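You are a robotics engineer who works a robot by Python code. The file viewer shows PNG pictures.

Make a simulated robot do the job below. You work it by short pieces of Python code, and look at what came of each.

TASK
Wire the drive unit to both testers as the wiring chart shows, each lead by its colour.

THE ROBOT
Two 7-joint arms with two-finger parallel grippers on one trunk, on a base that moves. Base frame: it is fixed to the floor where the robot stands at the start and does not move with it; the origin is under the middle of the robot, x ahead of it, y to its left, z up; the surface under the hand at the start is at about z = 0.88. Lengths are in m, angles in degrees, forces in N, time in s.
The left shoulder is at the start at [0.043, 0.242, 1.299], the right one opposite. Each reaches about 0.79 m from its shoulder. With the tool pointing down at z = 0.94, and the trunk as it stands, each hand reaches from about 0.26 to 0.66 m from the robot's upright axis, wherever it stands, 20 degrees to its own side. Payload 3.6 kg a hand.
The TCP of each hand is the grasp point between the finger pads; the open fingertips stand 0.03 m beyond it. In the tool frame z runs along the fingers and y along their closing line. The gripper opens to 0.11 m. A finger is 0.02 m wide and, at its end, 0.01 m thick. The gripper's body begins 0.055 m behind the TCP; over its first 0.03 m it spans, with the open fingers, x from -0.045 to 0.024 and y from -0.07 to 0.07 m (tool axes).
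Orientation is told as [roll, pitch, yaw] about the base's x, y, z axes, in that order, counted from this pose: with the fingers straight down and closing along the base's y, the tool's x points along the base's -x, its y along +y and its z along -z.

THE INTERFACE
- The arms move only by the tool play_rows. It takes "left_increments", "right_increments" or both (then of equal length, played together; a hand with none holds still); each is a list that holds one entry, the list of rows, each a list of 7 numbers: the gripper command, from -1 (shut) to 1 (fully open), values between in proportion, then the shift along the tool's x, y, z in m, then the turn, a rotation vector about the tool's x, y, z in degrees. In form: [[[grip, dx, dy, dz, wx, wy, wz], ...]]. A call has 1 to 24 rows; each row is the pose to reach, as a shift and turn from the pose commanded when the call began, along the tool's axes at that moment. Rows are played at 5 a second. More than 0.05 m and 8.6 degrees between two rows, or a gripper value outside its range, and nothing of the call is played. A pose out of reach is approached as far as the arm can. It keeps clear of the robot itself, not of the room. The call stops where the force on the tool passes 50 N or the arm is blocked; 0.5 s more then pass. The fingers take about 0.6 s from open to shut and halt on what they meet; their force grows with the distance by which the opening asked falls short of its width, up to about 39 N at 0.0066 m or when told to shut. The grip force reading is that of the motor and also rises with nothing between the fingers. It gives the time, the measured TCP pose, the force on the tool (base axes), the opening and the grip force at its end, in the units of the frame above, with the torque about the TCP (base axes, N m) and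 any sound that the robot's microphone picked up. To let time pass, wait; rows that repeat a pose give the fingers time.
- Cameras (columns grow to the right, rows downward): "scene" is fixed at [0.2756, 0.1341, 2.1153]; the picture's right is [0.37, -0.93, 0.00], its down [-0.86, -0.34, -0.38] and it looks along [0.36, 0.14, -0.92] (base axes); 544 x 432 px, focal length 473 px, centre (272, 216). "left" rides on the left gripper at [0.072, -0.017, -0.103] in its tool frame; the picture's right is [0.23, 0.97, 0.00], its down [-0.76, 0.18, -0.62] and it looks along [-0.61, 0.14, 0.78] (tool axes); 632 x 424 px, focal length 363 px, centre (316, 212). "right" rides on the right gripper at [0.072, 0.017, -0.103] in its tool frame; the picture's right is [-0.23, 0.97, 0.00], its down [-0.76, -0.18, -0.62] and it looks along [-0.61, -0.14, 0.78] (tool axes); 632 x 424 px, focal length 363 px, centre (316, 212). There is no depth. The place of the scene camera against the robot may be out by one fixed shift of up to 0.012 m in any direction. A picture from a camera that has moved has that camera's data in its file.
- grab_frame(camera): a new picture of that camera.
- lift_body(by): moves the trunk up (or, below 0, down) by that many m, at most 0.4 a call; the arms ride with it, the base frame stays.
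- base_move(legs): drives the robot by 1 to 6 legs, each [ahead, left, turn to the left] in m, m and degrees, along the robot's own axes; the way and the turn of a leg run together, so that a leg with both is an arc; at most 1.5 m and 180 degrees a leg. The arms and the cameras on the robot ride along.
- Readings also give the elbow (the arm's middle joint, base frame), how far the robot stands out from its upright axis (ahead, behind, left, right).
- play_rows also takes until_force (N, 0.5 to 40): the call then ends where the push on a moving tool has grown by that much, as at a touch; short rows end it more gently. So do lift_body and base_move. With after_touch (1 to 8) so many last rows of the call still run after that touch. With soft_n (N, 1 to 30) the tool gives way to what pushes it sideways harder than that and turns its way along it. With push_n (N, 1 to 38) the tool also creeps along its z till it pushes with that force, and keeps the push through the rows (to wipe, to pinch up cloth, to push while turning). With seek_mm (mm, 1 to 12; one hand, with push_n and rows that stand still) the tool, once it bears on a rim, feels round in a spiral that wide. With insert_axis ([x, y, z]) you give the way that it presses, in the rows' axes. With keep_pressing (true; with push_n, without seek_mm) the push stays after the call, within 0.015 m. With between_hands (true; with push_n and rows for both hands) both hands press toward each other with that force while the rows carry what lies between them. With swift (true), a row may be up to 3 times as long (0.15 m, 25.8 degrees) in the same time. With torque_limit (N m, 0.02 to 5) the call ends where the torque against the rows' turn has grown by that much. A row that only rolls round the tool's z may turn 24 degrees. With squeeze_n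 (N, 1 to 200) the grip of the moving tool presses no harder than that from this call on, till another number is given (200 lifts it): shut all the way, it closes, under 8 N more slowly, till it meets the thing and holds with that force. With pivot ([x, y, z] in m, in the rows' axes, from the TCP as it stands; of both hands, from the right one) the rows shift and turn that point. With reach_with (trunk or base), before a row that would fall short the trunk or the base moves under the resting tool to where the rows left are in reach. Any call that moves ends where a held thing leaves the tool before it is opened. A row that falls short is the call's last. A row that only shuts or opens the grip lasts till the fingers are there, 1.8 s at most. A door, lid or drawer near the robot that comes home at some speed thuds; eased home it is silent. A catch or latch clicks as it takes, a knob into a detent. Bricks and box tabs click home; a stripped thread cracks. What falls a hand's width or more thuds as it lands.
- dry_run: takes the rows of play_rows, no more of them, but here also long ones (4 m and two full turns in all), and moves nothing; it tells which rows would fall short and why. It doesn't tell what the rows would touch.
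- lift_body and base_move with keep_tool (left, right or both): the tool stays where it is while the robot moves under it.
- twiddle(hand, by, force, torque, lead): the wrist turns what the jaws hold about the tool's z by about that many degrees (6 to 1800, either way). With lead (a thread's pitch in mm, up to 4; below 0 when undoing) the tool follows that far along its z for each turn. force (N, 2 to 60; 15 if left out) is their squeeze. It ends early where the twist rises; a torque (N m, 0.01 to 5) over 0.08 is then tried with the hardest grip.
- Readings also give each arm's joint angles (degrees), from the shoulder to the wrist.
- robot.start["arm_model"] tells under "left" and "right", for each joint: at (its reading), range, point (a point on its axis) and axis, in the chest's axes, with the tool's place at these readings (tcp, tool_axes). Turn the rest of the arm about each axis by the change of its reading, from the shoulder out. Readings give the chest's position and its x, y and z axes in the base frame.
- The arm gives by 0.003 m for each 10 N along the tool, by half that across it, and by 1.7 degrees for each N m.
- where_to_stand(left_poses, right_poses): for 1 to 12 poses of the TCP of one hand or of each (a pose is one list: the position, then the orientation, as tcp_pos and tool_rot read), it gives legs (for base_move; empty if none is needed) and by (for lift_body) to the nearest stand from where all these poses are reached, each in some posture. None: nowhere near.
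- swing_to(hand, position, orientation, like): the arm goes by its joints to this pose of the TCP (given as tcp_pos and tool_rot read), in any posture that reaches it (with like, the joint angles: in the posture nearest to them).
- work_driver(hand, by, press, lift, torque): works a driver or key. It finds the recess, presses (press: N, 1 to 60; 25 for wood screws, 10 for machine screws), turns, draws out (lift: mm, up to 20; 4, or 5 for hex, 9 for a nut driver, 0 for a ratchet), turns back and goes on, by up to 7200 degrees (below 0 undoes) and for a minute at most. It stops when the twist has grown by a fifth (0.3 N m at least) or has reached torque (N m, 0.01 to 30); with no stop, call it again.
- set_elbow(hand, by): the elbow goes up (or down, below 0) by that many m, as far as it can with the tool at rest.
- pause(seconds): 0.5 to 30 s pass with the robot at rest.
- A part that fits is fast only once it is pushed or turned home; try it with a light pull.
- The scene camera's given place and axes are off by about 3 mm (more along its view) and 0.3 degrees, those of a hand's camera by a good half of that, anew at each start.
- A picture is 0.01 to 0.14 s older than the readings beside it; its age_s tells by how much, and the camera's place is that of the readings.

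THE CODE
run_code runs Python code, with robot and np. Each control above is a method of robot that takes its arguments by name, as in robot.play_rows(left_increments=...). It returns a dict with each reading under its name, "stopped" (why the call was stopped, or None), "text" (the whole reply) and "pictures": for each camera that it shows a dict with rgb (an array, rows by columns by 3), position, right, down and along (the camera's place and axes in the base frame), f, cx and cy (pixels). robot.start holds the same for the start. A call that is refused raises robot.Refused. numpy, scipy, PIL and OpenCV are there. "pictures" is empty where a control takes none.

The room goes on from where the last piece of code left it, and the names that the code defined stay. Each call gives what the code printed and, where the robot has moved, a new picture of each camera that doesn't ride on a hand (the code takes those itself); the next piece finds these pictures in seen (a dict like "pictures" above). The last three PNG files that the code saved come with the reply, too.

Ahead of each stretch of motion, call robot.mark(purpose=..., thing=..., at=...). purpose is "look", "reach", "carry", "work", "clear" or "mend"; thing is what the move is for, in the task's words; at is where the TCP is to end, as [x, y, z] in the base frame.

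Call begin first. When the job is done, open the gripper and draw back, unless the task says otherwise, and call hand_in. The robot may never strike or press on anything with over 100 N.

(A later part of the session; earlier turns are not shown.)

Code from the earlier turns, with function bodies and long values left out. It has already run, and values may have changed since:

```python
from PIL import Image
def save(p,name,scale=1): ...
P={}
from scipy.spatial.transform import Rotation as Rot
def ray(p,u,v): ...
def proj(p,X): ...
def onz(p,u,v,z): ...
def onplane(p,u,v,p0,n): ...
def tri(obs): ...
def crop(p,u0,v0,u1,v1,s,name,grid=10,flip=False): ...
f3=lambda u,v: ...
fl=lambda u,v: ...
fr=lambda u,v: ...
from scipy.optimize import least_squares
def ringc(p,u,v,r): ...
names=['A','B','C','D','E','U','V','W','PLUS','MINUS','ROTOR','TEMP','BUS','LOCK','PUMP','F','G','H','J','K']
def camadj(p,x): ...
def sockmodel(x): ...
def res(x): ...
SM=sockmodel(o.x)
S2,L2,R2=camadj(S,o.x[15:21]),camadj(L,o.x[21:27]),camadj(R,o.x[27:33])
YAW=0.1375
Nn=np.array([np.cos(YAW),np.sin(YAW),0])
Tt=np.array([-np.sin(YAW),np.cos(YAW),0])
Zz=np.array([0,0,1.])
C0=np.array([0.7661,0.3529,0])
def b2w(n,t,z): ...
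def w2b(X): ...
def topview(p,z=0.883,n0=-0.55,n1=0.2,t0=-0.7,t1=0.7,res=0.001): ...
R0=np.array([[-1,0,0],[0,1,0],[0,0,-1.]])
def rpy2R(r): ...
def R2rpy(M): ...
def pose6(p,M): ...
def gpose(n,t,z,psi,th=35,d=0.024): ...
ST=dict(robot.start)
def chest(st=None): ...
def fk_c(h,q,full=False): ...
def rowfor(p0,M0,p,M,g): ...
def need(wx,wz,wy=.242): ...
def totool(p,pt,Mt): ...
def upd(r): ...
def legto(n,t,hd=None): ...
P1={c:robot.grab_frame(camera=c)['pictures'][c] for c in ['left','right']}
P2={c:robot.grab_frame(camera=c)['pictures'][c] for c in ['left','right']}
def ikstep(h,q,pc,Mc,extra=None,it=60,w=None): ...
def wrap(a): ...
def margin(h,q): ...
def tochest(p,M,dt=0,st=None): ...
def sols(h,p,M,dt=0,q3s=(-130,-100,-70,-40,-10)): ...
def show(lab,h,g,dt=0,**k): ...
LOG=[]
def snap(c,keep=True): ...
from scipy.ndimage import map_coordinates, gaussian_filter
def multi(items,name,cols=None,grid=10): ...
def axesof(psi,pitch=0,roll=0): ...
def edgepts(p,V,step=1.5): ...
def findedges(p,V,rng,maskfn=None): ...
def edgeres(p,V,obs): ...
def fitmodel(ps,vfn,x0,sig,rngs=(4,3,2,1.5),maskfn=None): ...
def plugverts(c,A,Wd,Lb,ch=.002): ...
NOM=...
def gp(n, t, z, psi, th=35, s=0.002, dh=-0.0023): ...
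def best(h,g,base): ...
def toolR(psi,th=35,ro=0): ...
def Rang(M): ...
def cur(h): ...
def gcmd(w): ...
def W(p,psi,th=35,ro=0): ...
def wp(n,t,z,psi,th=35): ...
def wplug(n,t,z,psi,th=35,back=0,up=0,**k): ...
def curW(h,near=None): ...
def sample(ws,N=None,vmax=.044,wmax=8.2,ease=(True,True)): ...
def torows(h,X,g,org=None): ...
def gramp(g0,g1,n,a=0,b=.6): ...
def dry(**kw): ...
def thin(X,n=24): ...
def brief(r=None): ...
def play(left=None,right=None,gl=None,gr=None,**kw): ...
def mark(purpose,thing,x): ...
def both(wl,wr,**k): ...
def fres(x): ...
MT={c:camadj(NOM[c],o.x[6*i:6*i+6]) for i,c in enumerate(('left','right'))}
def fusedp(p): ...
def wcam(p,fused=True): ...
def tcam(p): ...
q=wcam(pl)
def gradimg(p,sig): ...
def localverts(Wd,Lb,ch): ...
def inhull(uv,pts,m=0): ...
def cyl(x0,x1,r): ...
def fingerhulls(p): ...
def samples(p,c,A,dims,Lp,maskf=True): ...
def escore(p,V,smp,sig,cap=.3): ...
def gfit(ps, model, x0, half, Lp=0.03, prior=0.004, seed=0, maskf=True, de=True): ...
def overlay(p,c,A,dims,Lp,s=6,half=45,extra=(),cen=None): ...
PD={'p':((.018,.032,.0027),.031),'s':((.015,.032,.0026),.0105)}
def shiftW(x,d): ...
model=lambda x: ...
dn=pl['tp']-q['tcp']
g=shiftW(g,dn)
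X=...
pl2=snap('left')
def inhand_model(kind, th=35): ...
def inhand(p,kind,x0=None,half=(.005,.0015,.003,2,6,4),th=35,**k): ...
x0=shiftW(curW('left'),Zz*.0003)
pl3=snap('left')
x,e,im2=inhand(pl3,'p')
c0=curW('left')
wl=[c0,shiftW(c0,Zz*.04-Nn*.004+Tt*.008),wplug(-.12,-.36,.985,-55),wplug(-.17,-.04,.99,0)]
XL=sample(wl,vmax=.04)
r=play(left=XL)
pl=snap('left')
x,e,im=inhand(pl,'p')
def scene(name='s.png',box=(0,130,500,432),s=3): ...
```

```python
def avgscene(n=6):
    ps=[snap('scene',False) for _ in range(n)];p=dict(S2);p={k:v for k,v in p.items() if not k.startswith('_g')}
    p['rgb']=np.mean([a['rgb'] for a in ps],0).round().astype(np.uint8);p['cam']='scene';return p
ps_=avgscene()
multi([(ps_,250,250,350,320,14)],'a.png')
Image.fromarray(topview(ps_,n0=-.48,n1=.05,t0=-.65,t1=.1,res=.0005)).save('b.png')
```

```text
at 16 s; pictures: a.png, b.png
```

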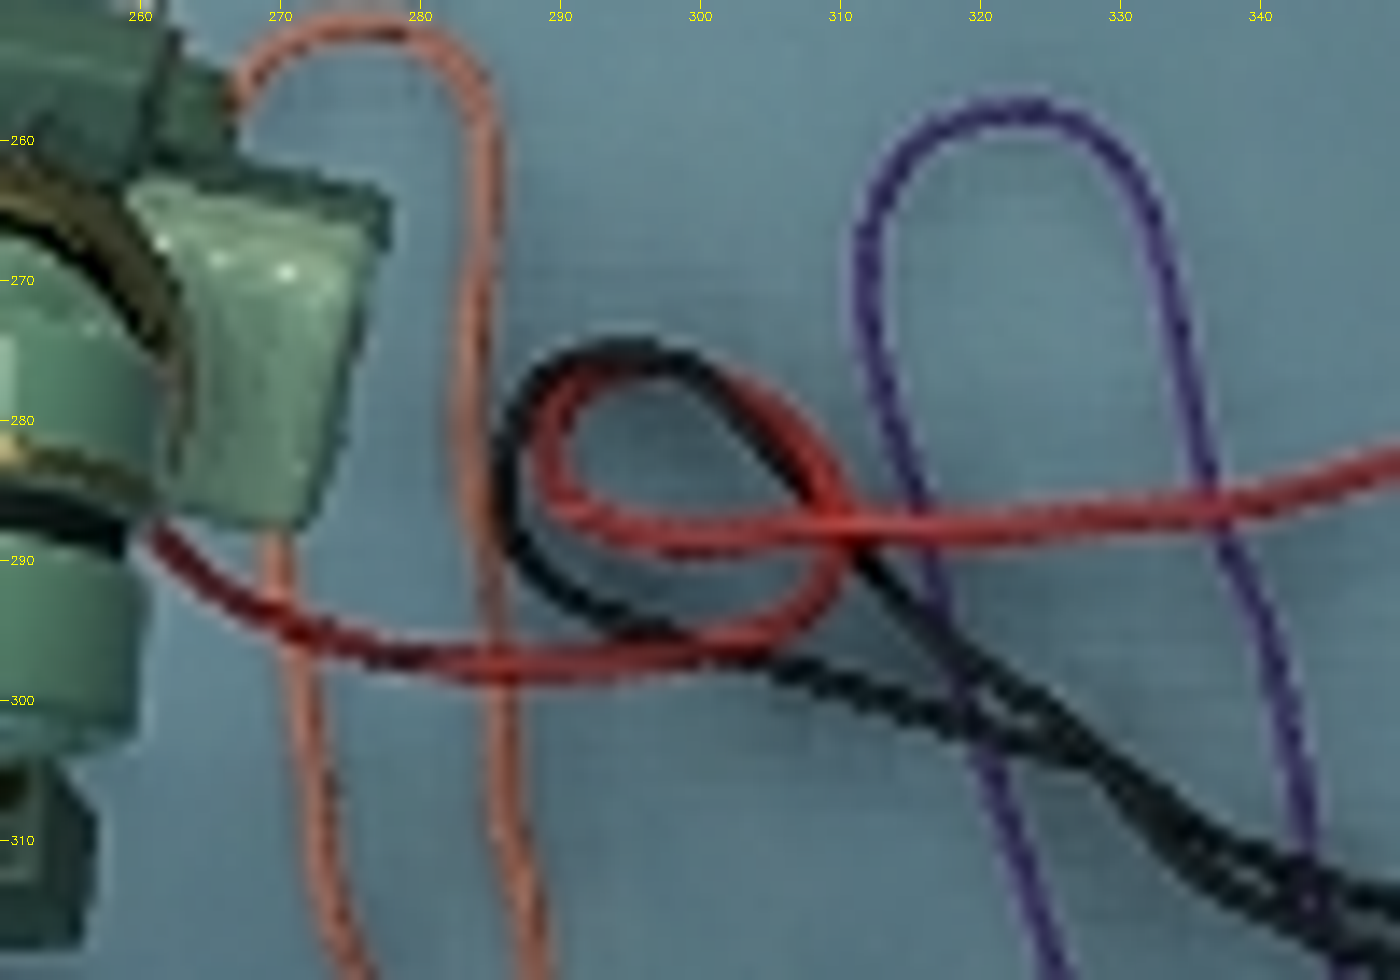

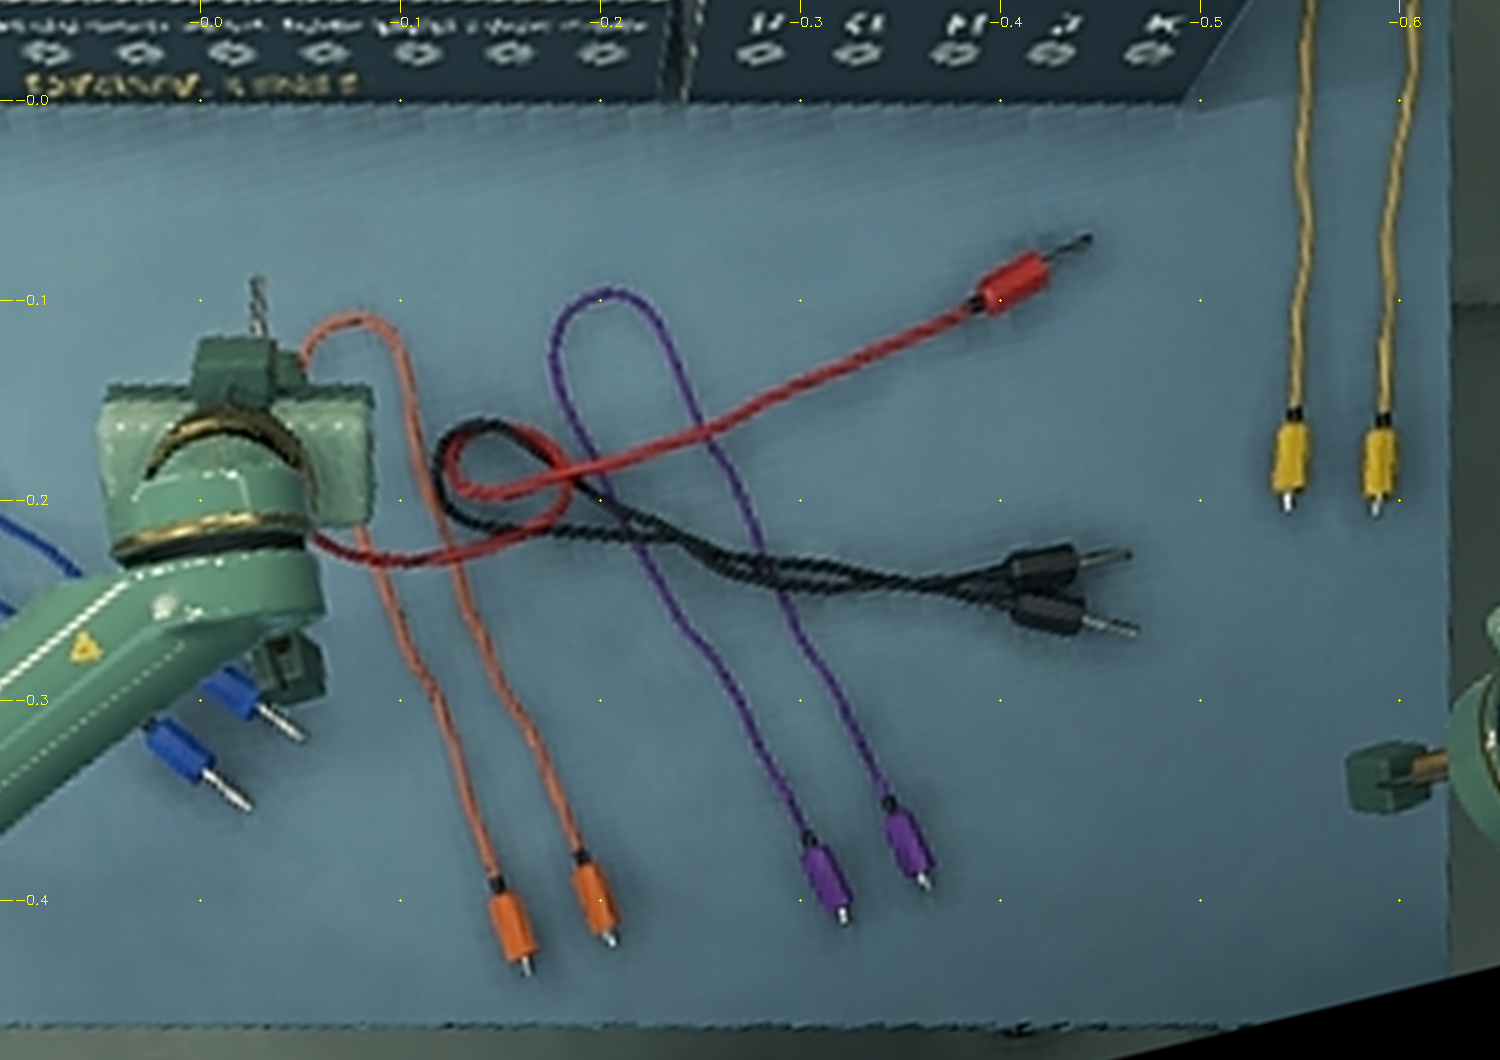

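```python
RR=.011
def findring(q,X,masks=(),rng=.006):
    # returns centre on the plane through X, radius, share of rim seen
    g=q['rgb'].astype(float).mean(2);c=np.array(X,float)
    an=np.radians(np.arange(0,360,5));D=np.cos(an)[:,None]*Tt+np.sin(an)[:,None]*Zz
    def samp(Pw):
        uv=proj(q,Pw.reshape(-1,3));ok=(uv[:,0]>1)&(uv[:,0]<g.shape[1]-1)&(uv[:,1]>1)&(uv[:,1]<g.shape[0]-1)
        for H in masks: ok&=~inhull(H,uv,1.5)
        v=map_coordinates(g,[uv[:,1]-.5,uv[:,0]-.5],order=1,mode='nearest')
        return v.reshape(Pw.shape[:-1]),ok.reshape(Pw.shape[:-1])
    o=np.arange(-rng,rng+1e-6,.001);cs=c+o[:,None,None]*Tt+o[None,:,None]*Zz
    a,k1=samp(cs[:,:,None,:]+D*(RR-.0013));b,k2=samp(cs[:,:,None,:]+D*(RR+.0013));k=k1&k2
    sc=((np.log(a+10)-np.log(b+10)).clip(-.5,.8)*k).sum(2)/np.maximum(k.sum(2),25);i,j=np.unravel_index(np.argmax(sc),sc.shape)
    if sc[i,j]<.3: return None
    c=cs[i,j];rs=np.arange(RR-.0025,RR+.00251,.0001)
    for it in range(2):
        v,k=samp(c+D[:,None,:]*rs[None,:,None]);k=k.all(1);hi=v[:,:8].mean(1);lo=v[:,-8:].mean(1)
        k&=(hi>lo*1.5)
        if k.sum()<22: return None
        f=((v-lo[:,None])/(hi-lo+1e-6)[:,None]).clip(0,1)[k];r=rs[0]+(f.sum(1)-.5)*.0001
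        A=np.c_[np.cos(an[k]),np.sin(an[k]),np.ones(k.sum())];w=np.ones(k.sum())
        for _ in range(5):
            s=np.linalg.lstsq(np.vstack([A*w[:,None],[0,0,2.]]),np.r_[r*w,2*RR],rcond=None)[0];e=r-A@s;w=1/np.sqrt(1+(e/.00015)**2)
        c=c+s[0]*Tt+s[1]*Zz
    return c,s[2],k.mean(),np.median(np.abs(e))
def sockobs(p,held=None,skip=()):
    q=wcam(p) if p['cam']!='scene' else p;masks=fingerhulls(p) if p['cam']!='scene' else []
    if held is not None:
        c,A,dims=held;masks=masks+[proj(MT[p['cam']],c+np.vstack([localverts(*dims),cyl(0,.048,.003)])@A.T)]
    out={}
    for k in names:
        if k in skip or (SM[k]-q['position'])@q['along']<.05: continue
        uv=proj(q,SM[k])
        if not(-5<uv[0]<637 and 0<uv[1]<424): continue
        r=findring(q,SM[k],masks)
        if r is not None and r[2]>.45: out[k]=(proj(q,r[0]),)+r
    return out
hm=inhand_model('p')(x)
ob=sockobs(pl,hm)
for k,v in ob.items(): print(k,v[0],w2b(v[1]),np.round(v[2:],5))
ob=sockobs(LOG[0])
for k,v in ob.items(): print(k,v[0],w2b(v[1]),np.round(v[2:],5))
```

```text
D [626.538  242.6834] [-0.      0.3193  0.9394] [0.0112 0.625  0.0001]
E [588.7427 235.8151] [-0.      0.2734  0.9394] [0.0111 1.     0.0001]
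U [523.9254 224.1315] [-0.      0.1984  0.9395] [0.0112 1.     0.0001]
V [484.1234 216.8845] [-0.      0.1544  0.9395] [0.0113 1.     0.0001]
W [442.6343 209.3605] [-0.      0.1101  0.9395] [0.0113 1.     0.0001]
PLUS [399.8165 201.509 ] [-0.      0.066   0.9394] [0.0112 0.5694 0.0001]
BUS [209.9761 167.1117] [-0.     -0.1117  0.9395] [0.0113 1.     0.0001]
LOCK [157.3715 157.565 ] [-0.0001 -0.1563  0.9395] [0.0113 1.     0.0001]
PUMP [102.7727 147.6618] [-0.0001 -0.2009  0.9395] [0.0114 1.     0.    ]
F [  3.7617 129.5506] [-0.0002 -0.2771  0.9394] [0.0112 0.5417 0.0001]
J [525.5919 216.1308] [-0.     -0.4166  0.9383] [0.0115 1.     0.    ]
K [441.7409 234.7325] [ 0.     -0.4642  0.938 ] [0.0113 0.5694 0.0001]
at 16 s; pictures: none, as the robot has not moved
```

```python
def frompic(p,c,w=.11):
    q={k:v for k,v in p.items() if not k.startswith('_g')};n=NOM[c]
    M=np.c_[p['right'],p['down'],p['along']]@np.c_[n['right'],n['down'],n['along']].T
    q['tM']=Rot.from_matrix(M).as_matrix();q['tp']=p['position']-q['tM']@n['position'];q['cam']=c;q['w']=w;return q
BA=[]
for D_ in (P,P1,P2):
    for c in('left','right'):
        p=frompic(D_[c],c);BA.append((p,{k:v[0] for k,v in sockobs(p).items() if v[3]>.9}))
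BA.append((LOG[0],{k:v[0] for k,v in sockobs(LOG[0]).items()}))
BA.append((pl,{k:v[0] for k,v in sockobs(pl,hm).items()}))
print([len(b[1]) for b in BA])
def smodel(x):
    n0,yaw,tD,tP,tS,pD,pT,z=x[:8];out={}
    N_=np.array([np.cos(YAW+yaw),np.sin(YAW+yaw),0]);T_=np.array([-N_[1],N_[0],0])
    for (a,b),tc,pt in zip([(0,5),(5,15),(15,20)],(tP,tD,tS),(pT,pD,pT)):
        for j,k in enumerate(names[a:b]): out[k]=C0+N_*n0+T_*(tc-pt*(j-(b-a-1)/2))+Zz*z
    return out
def runBA():
    def f(x):
        sm=smodel(x);r=list(fres(x[8:23]));mt={c:camadj(NOM[c],x[8+6*i:14+6*i]) for i,c in enumerate(('left','right'))}
        for i,(p,ob) in enumerate(BA):
            e=x[23+6*i:29+6*i];M=Rot.from_rotvec(np.radians(e[3:])).as_matrix()@p['tM'];tp=fusedp(p)+e[:3];m=mt[p['cam']]
            q=dict(m);q['position']=tp+M@m['position']
            for k in('right','down','along'):q[k]=M@m[k]
            for k,uv in ob.items(): r+=list((proj(q,sm[k])-uv)/.15)
            r+=list(e[:3]/.0006)+list(e[3:]/.06)
        return np.array(r)
    x0=np.r_[-.002,0,0,.366,-.367,.044,.046,.939,np.zeros(12),.0096,.0006,.0304,np.zeros(6*len(BA))]
    xs=np.r_[[1e-3]*8,([1e-3]*3+[.2]*3)*2,[1e-3]*3,([1e-3]*3+[.1]*3)*len(BA)]
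    o=least_squares(f,x0,x_scale=xs,loss='soft_l1',f_scale=1.5)
    sd=np.sqrt(np.diag(np.linalg.inv(o.jac.T@o.jac)))
    print(np.round(o.x[:8],5),'\n',np.round(sd[:8],5),'\n',o.x[8:20].reshape(2,6),o.x[20:23],'rms',np.std(o.fun));print(o.x[23:].reshape(-1,6))
    return o.x
xb=runBA()
```

```text
[12, 8, 11, 8, 0, 0, 2, 10]
[-0.0021 -0.0033 -0.0008  0.3656 -0.3672  0.0442  0.0462  0.9401] 
 [0.0006 0.0009 0.0004 0.0008 0.0005 0.0001 0.0001 0.0007] 
 [[ 0.0028 -0.0015 -0.0021 -0.1114  0.0886  0.1609]
 [ 0.0014 -0.0005 -0.0009 -0.1472 -0.0837 -0.0104]] [0.0096 0.0006 0.0302] rms 0.5488712814772936
[[ 0.0003 -0.     -0.0002  0.0042 -0.0036 -0.0077]
 [-0.     -0.0001  0.0001 -0.0181 -0.0038  0.0035]
 [ 0.      0.0002 -0.0001  0.0374  0.0055 -0.0178]
 [-0.0003  0.      0.0006  0.0273 -0.002   0.0357]
 [ 0.     -0.     -0.      0.     -0.      0.    ]
 [ 0.     -0.      0.     -0.      0.     -0.    ]
 [-0.      0.0004  0.0002 -0.011  -0.0037  0.0031]
 [-0.     -0.0005 -0.0005  0.0023  0.0156 -0.    ]]
at 16 s; pictures: none, as the robot has not moved
```

```python
SM=smodel(xb);MT={c:camadj(NOM[c],xb[8+6*i:14+6*i]) for i,c in enumerate(('left','right'))}
TZ=.880;PSI0=np.degrees(xb[1]);NS=axesof(PSI0)[:,0]
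HELD={}
def sethold(h,kind,x,th=35): HELD[h]=dict(kind=kind,x=np.array(x),th=th,m=inhand_model(kind,th)(x))
def inspose(h,S_,gap,dth=0):
    # TCP pose that puts the pin tip 'gap' in front of socket point S_, pin along the socket axis
    H=HELD[h];c,A,dims=H['m'];x=H['x'];Lp=PD[H['kind']][1]
    psi=PSI0-x[3];th=H['th']-x[4]+dth;M=toolR(psi,th)
    tip=c+A[:,0]*(dims[1]/2+Lp)
    return W(S_-NS*gap-M@tip,psi,th)
def locate(p,target,held=None,verbose=True):
    # socket place in the frame of this rest's TCP reading
    ob=sockobs(p,held);q=wcam(p,False)
    def f(x):
        qq=camadj(q,x);return np.r_[np.concatenate([(proj(qq,SM[k])-v[0])/(.2 if v[3]>.85 else .35) for k,v in ob.items()]),x[:3]/.002,x[3:]/.1]
    o=least_squares(f,np.zeros(6),x_scale=[1e-3]*3+[.1]*3,loss='soft_l1');qq=camadj(q,o.x)
    d=SM[target]-qq['position'];X=q['position']+sum(q[k]*(d@qq[k]) for k in('right','down','along'))
    if verbose: print('rings',list(ob),'shift',np.round(w2b(X)-w2b(SM[target]),4),'rms',round(float(np.std(o.fun)),2))
    return X,ob
x,e,im=inhand(pl,'p');print(x,e);x[3]=0;x[4]*=.5;sethold('left','p',x)
tg=inspose('left',SM['PLUS'],.012)
XL=sample([curW('left'),shiftW(tg,-NS*.035+Zz*.012-Tt*.015),tg],vmax=.035);print(len(XL),dry(left=XL))
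mark('carry','red lead to PLUS',tg)
r=play(left=XL);brief(r);print(w2b(tg[:3]))
pl=snap('left');x,e,im=inhand(pl,'p');print(x,e)
Sx,ob=locate(pl,'PLUS',HELD['left']['m'])
print('correction',w2b(inspose('left',Sx,.012)[:3])-w2b(cur('left')[0]))
save(pl,'l.png',2);ps_=scene()
```

```text
[-0.0034  0.      0.0027  0.046  -0.2547  0.1877] 0.6055855205250795
7 every row is in reach
  > left joints allow a turn about the tool's z of: [210.0, -130.0]
left tcp [-0.074   0.0657  0.9621] ang [-0.4 35.   0.1] F [-0.8 -0.8 -0.3] w 0.0169 gf 39.1 q [ 111   59 -106   81   97  -60   43] elb [-0.46  0.14  1.15]
right tcp [-0.3264 -0.6302  1.0697] ang [-60.   32.9  -0.3] F [-0.6 -0.3 -0.3] w 0.04 gf 0.0 q [ 151   47 -122  134 -126  121  -86] elb [-0.48 -0.8   1.3 ]
t 18.1 base [-0.7367 -0.349 ] 8.0 chest z 1.1315
[-0.0747  0.0656  0.9619]
[-0.004  -0.0001  0.003   0.1617 -0.2216  0.1447] 0.5738190099722137
rings ['E', 'U', 'V', 'MINUS', 'ROTOR', 'TEMP'] shift [ 0.0001 -0.0002  0.0014] rms 0.35
correction [-0.0006 -0.0003  0.0013]
at 18 s; pictures: scene, l.png, s.png
```

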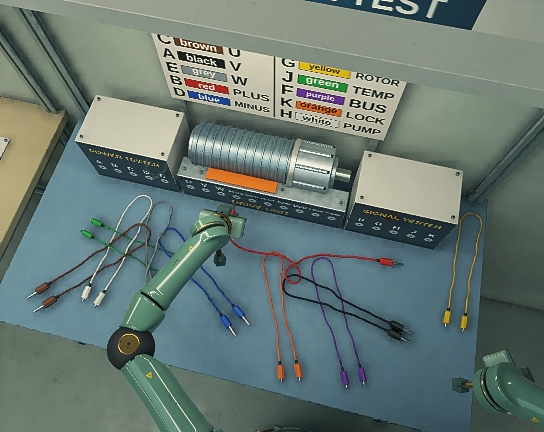

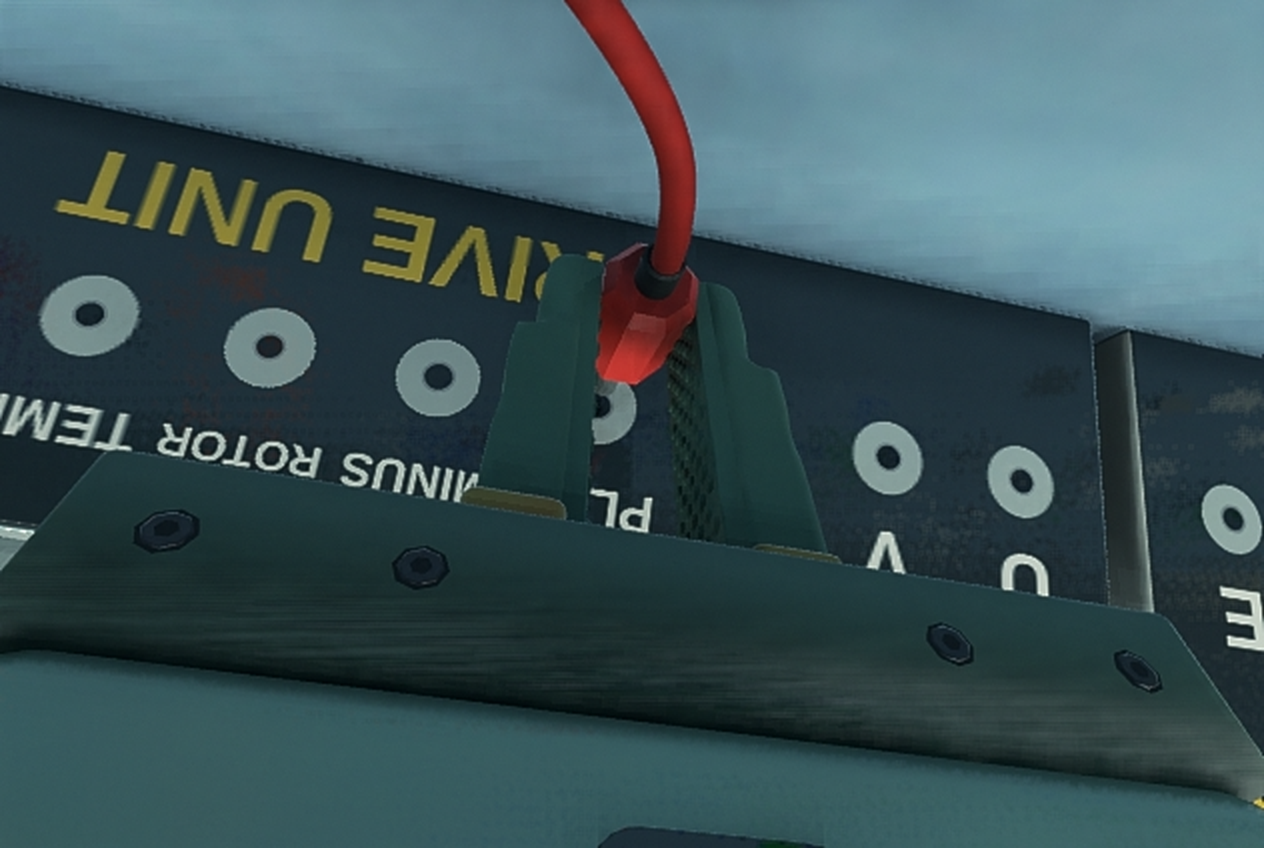

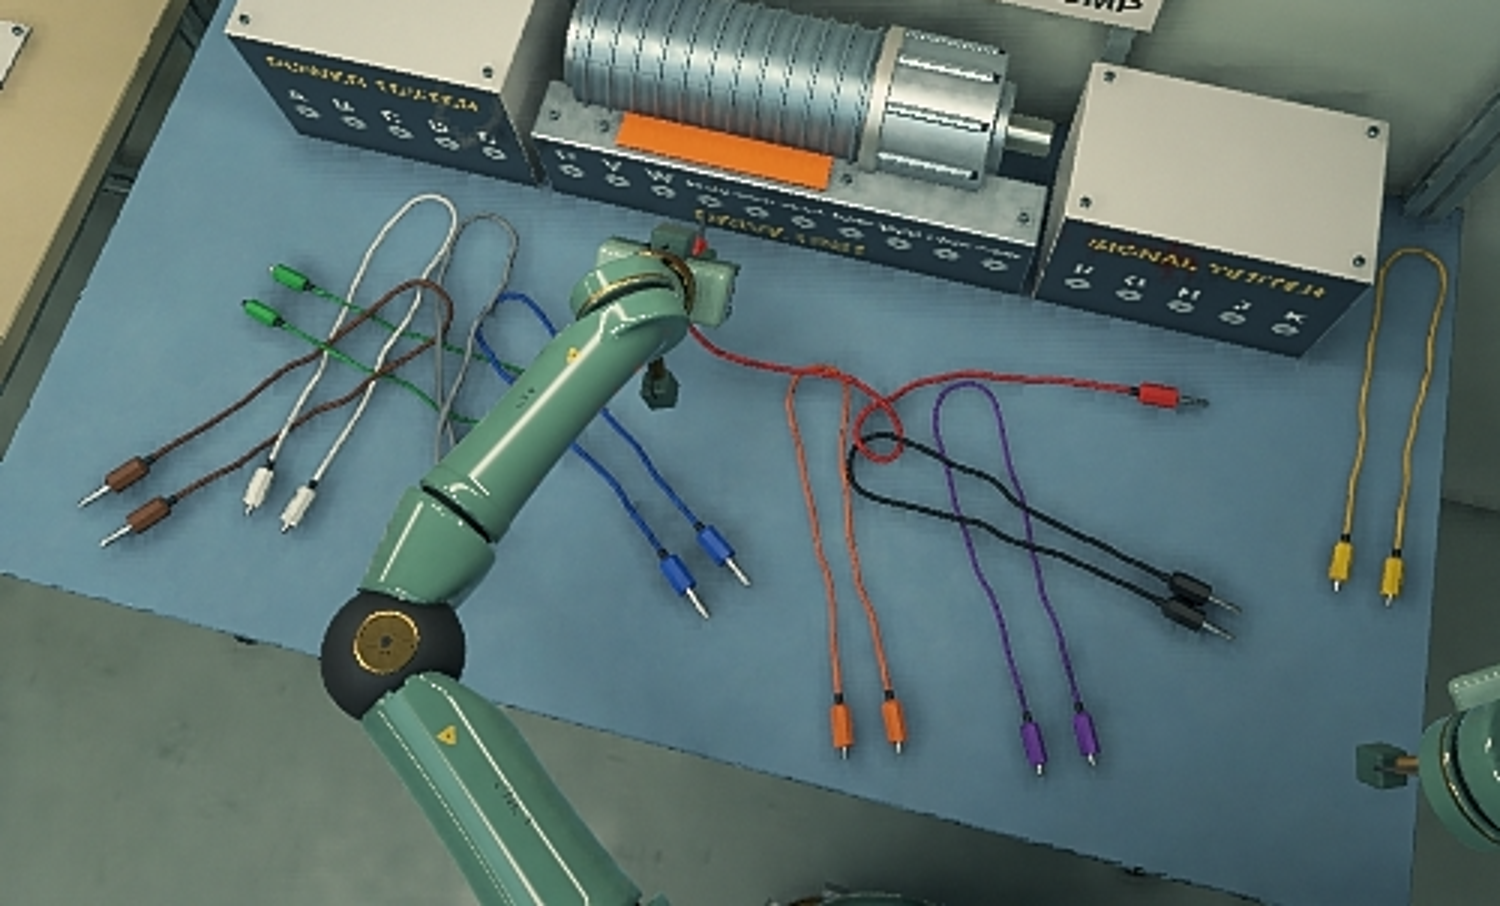

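```python
x=.5*(x+HELD['left']['x']);x[3]=0;sethold('left','p',x)
def gapnow(h,Sx):
    H=HELD[h];c,A,dims=H['m'];p,M=cur(h);tip=p+M@(c+A[:,0]*(dims[1]/2+PD[H['kind']][1]));d=tip-Sx
    return np.array([-d@NS,d@Tt,d[2]])
print(gapnow('left',Sx))
gaps=[.008,.004,.001]+list(np.arange(-.002,-.027,-.004))+list(np.arange(-.028,-.0351,-.001))
X=[inspose('left',Sx,g) for g in gaps];print(len(X))
mark('work','red lead into PLUS',inspose('left',Sx,-.031))
r=play(left=X,until_force=12);brief(r);print(gapnow('left',Sx),ST['left_wrist_torque'])
pl=snap('left');x2,e,im=inhand(pl,'p');print(x2,e)
S3,ob=locate(pl,'PLUS',HELD['left']['m']);print(gapnow('left',S3))
save(pl,'l.png',2);ps_=avgscene();multi([(ps_,200,170,290,250,10)],'s.png')
```

```text
[ 0.0118  0.     -0.0013]
18
STOPPED stopped in row 11 (left hand): the force on the tool changed by as much as was asked; the commanded pose now lies on the row's line, as far along as the tool got
  > left joints allow a turn about the tool's z of: [210.0, -140.0]
  > stopped in row 11 (left hand): the force on the tool changed by as much as was asked; the commanded pose now lies on the row's line, as far along as the tool got
left tcp [-0.0416  0.0652  0.9633] ang [ 0.3 35.3 -0.1] F [2.6 2.8 1.1] w 0.0169 gf 38.8 q [ 109   52 -104   70  100  -59   38] elb [-0.43  0.12  1.15]
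right tcp [-0.3262 -0.6303  1.0698] ang [-60.1  32.7  -0.3] F [ 0.1 -0.1 -0.5] w 0.04 gf 0.2 q [ 151   47 -122  134 -126  121  -86] elb [-0.48 -0.8   1.3 ]
t 20.8 base [-0.7365 -0.349 ] 8.0 chest z 1.1315
[-0.0208  0.0002  0.0002] [0.09, -0.17, 0.14]
[-0.0035 -0.0002  0.0029 -0.253  -0.0228 -0.3294] 0.5380391283948815
rings ['U', 'V', 'W', 'MINUS', 'ROTOR', 'TEMP'] shift [-0.001   0.      0.0009] rms 0.54
[-0.022   0.      0.0007]
at 21 s; pictures: scene, l.png, s.png
```

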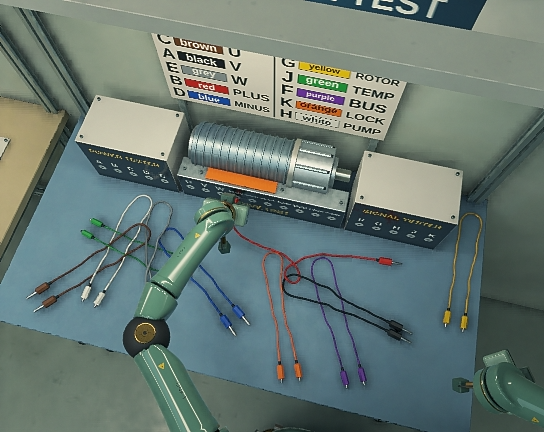

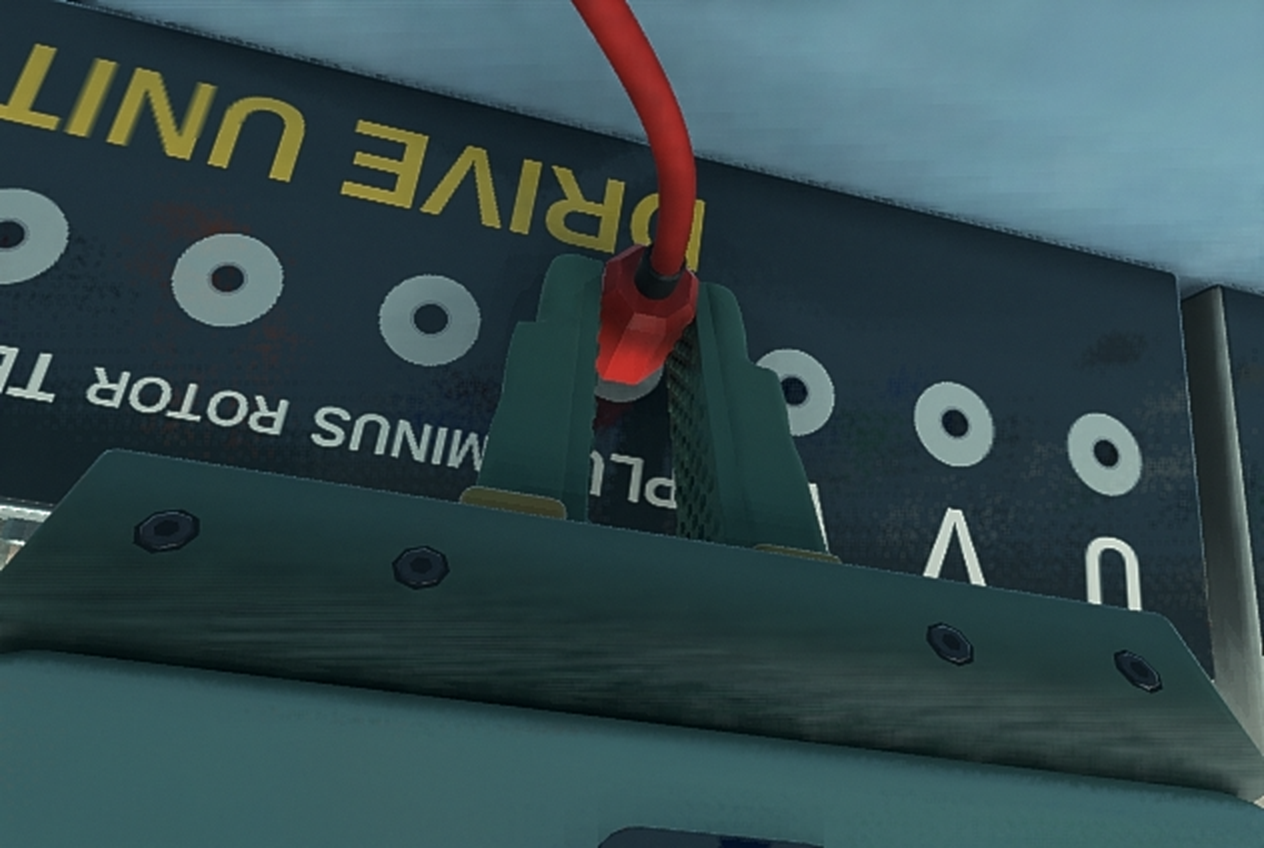

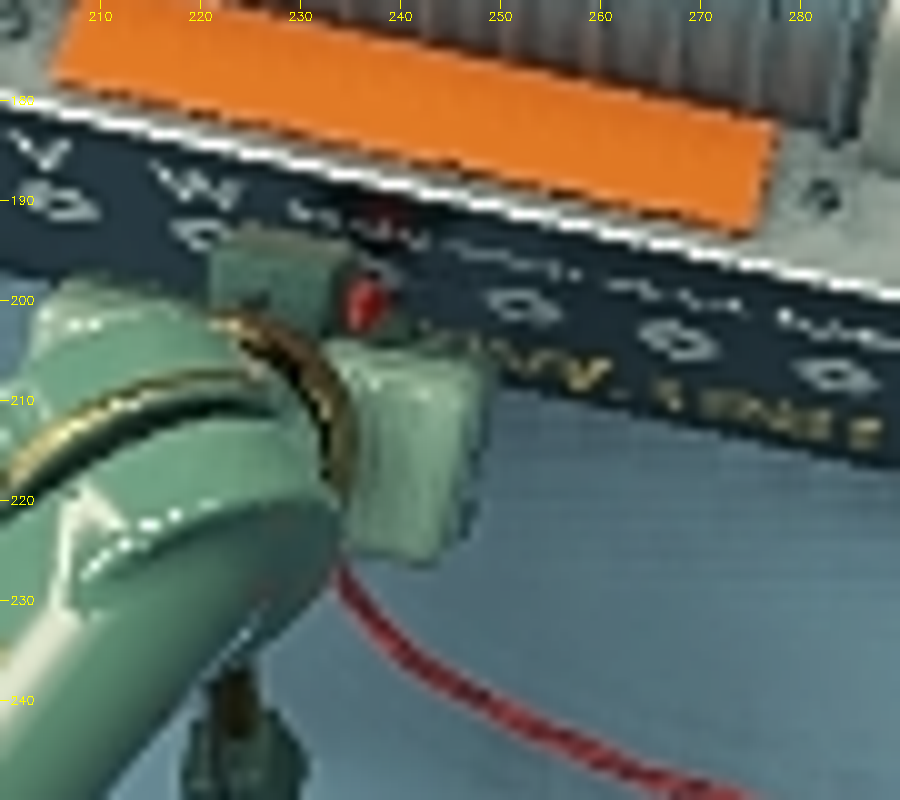

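```python
c0=curW('left')
X=[shiftW(c0,NS*d+Tt*min(d,.004)*.1) for d in np.arange(.0015,.016,.0012)]
r=play(left=X,until_force=24);brief(r);print(gapnow('left',Sx),ST['left_wrist_torque'])
pl=snap('left');x2,e,im=inhand(pl,'p');print(x2,e)
S3,ob=locate(pl,'PLUS',HELD['left']['m']);print(gapnow('left',S3))
save(pl,'l.png',2)
```

```text
> left joints allow a turn about the tool's z of: [200.0, -140.0]
  > heard: snap
left tcp [-0.0339  0.0651  0.9637] ang [ 0.  34.8  0. ] F [-21.6  -0.    2.4] w 0.0169 gf 38.6 q [ 108   50 -103   66  102  -60   35] elb [-0.43  0.11  1.14]
right tcp [-0.3292 -0.63    1.0709] ang [-60.   33.   -0.1] F [ 0.1 -1.4 -1. ] w 0.04 gf 0.0 q [ 151   47 -122  134 -126  121  -86] elb [-0.48 -0.8   1.3 ]
t 23.8 base [-0.7369 -0.349 ] 8.0 chest z 1.1317
[-0.0282 -0.0001  0.0001] [-0.02, 0.16, 0.03]
[-0.0042 -0.0002  0.0031 -0.0332 -0.1753 -0.2482] 0.5408079988166982
rings ['U', 'V', 'W', 'MINUS', 'ROTOR'] shift [-0.0004 -0.0003  0.0009] rms 0.37
[-0.0288 -0.      0.0006]
at 24 s; pictures: scene, l.png
```

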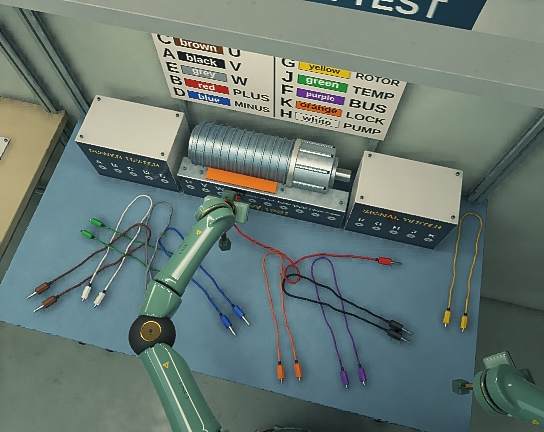

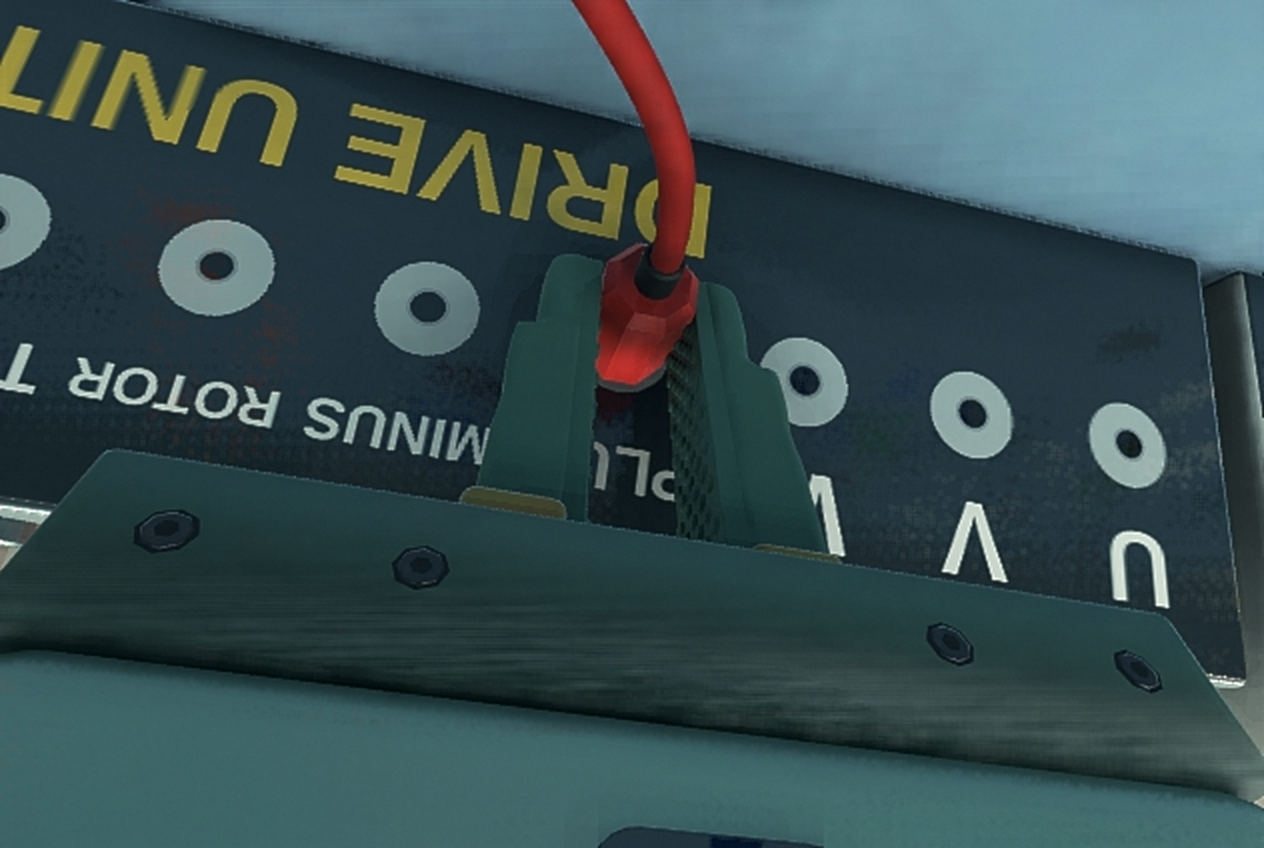

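```python
an=np.radians(np.arange(0,360,20))
q=wcam(pl,False);p_,M_=cur('left');c,A,dims=HELD['left']['m']
im=overlay(q,p_+M_@c,M_@A,dims,.031,9,40,extra=[S3+.0112*(np.cos(a)*Tt+np.sin(a)*Zz) for a in an])
c0=curW('left')
X=[shiftW(c0,-NS*d) for d in (.003,.006,.008,.0098,.0098,.0098)]
mark('work','red lead in PLUS, light pull',shiftW(c0,-NS*.001))
r=play(left=X);brief(r);print(gapnow('left',Sx),ST['left_wrist_torque'])
pl=snap('left');S3,ob=locate(pl,'PLUS',HELD['left']['m']);print(gapnow('left',S3))
q=wcam(pl,False);p_,M_=cur('left')
im2=overlay(q,p_+M_@c,M_@A,dims,.031,9,40,extra=[S3+.0112*(np.cos(a)*Tt+np.sin(a)*Zz) for a in an])
multi([im,im2],'a.png')
ps_=avgscene();Image.fromarray(topview(ps_,n0=-.48,n1=.05,t0=-.65,t1=.1,res=.0005)).save('b.png')
```

```text
> left joints allow a turn about the tool's z of: [210.0, -140.0]
left tcp [-0.0341  0.0648  0.9632] ang [ 0.3 35.4  0.1] F [4.2 3.8 1.4] w 0.0169 gf 38.9 q [ 108   51 -103   68  100  -59   37] elb [-0.43  0.11  1.15]
right tcp [-0.3257 -0.6293  1.0695] ang [-60.1  32.8  -0.3] F [0.7 0.4 0.6] w 0.04 gf 0.0 q [ 151   47 -122  134 -126  121  -86] elb [-0.48 -0.8   1.3 ]
t 25.0 base [-0.7365 -0.349 ] 8.0 chest z 1.1314
[-0.0282 -0.0001  0.0002] [0.11, -0.13, 0.14]
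rings ['U', 'V', 'W', 'MINUS', 'ROTOR'] shift [-0.0004 -0.0003  0.001 ] rms 0.42
[-0.0288 -0.      0.0007]
at 25 s; pictures: scene, a.png, b.png
```

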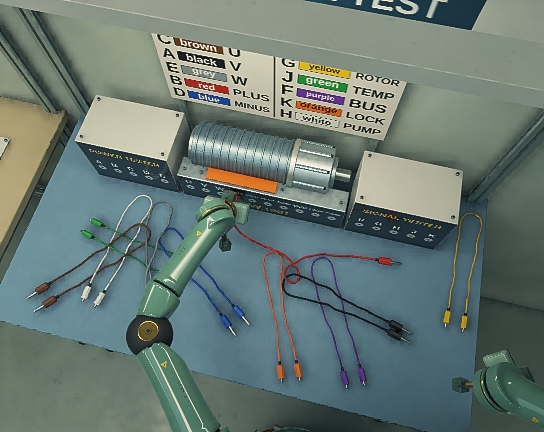

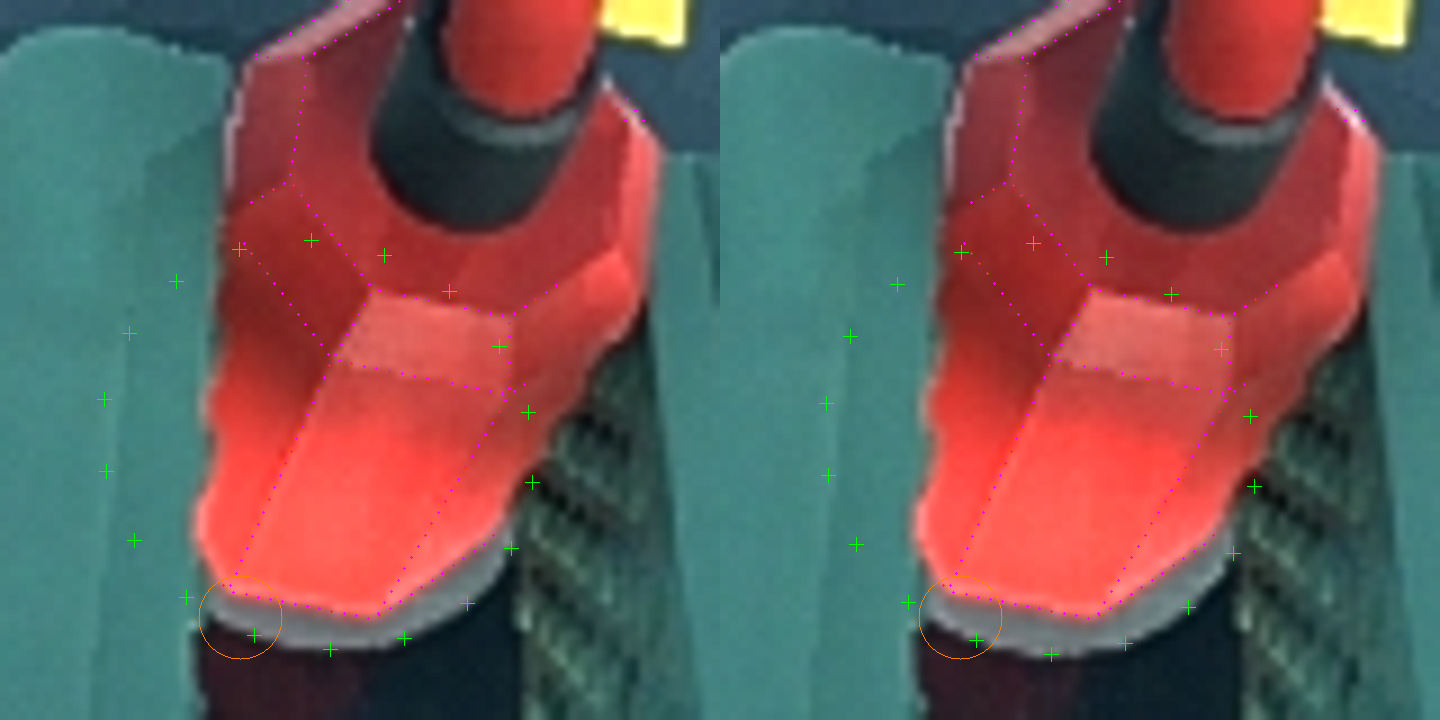

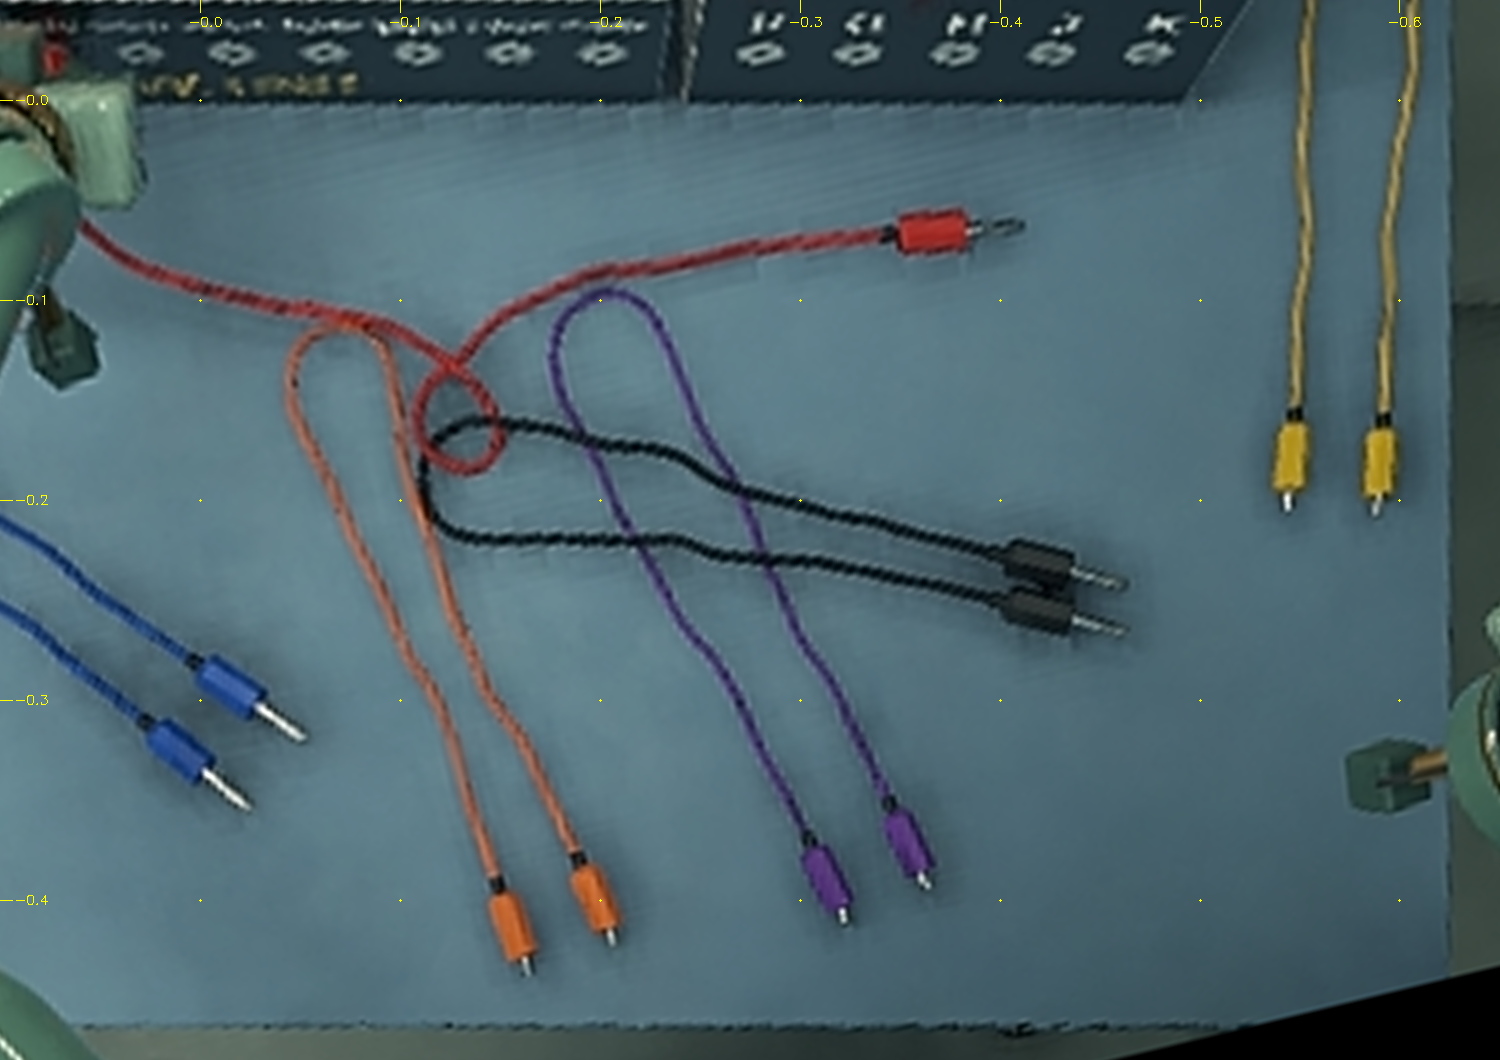

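```python
DONE={'PLUS':'red'}
def leave(h,d=.045):
    c0=shiftW(curW(h),NS*.0012);M=toolR(*c0[3:]);return c0,shiftW(c0,-M[:,2]*d*.45+Zz*.004),shiftW(c0,-M[:,2]*d+Zz*.012-NS*.006)
def plugW(n,t,psi,kind,**k):
    # plug lying on the table; lowest fingertip corner 0.7 mm above it
    return wplug(n,t,TZ+.0089,psi,s=.001,**k)
c0,c1,c2=leave('left')
pre=plugW(-.257,-.419,-105,'p',back=.045)
X=sample([c0,c1,c2,wp(-.16,-.15,1.05,-50),shiftW(pre,Zz*.035+Tt*.04+Nn*.01),pre])
print(len(X),dry(left=X))
mark('clear','red lead',c2)
r=play(left=[c0],gl=gcmd(.032))
mark('reach','black lead',pre)
r=play(left=X,gl=gramp(gcmd(.032),gcmd(.0225),len(X),.4,.8));brief(r)
pl=snap('left');save(pl,'l.png',2);ps_=scene()
def ontable(p,n,t,psi,kind,half=(.008,.008,.002,8,8),fused=True,**k):
    q=wcam(p,fused) if p['cam']!='scene' else p;dims=PD[kind][0]
    m=lambda x:(b2w(x[0],x[1],x[2]),axesof(x[3],0,x[4]),dims)
    x,e=gfit([q],m,[n,t,TZ+dims[0]/2,psi,0],half,**k)
    return x,e,overlay(q,*m(x),PD[kind][1],6,55)
xa,e,i1=ontable(pl,-.257,-.419,-105,'p');print(xa,e)
xb_,e,i2=ontable(pl,-.234,-.42,-105,'p');print(xb_,e)
multi([i1,i2],'a.png')
```

```text
18 every row is in reach
  > left joints allow a turn about the tool's z of: [170.0, -220.0]
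left tcp [-0.2454 -0.3769  0.9494] ang [-105.2   35.    -0.4] F [-0.2  0.1  0.9] w 0.0227 gf 0.1 q [ 99  23 -90  92 130 -72 -22] elb [-0.35 -0.01  1.11]
right tcp [-0.3262 -0.6294  1.0696] ang [-60.1  32.8  -0.2] F [-0.4  0.2 -0.3] w 0.04 gf 0.1 q [ 151   47 -122  134 -126  121  -86] elb [-0.48 -0.8   1.3 ]
t 29.8 base [-0.7367 -0.349 ] 8.0 chest z 1.1322
[  -0.2585   -0.4176    0.8876 -104.0069    0.4076] 0.5416480338498322
[  -0.2353   -0.417     0.8877 -103.6142    0.5554] 0.523289662940535
at 30 s; pictures: scene, l.png, s.png, a.png
```

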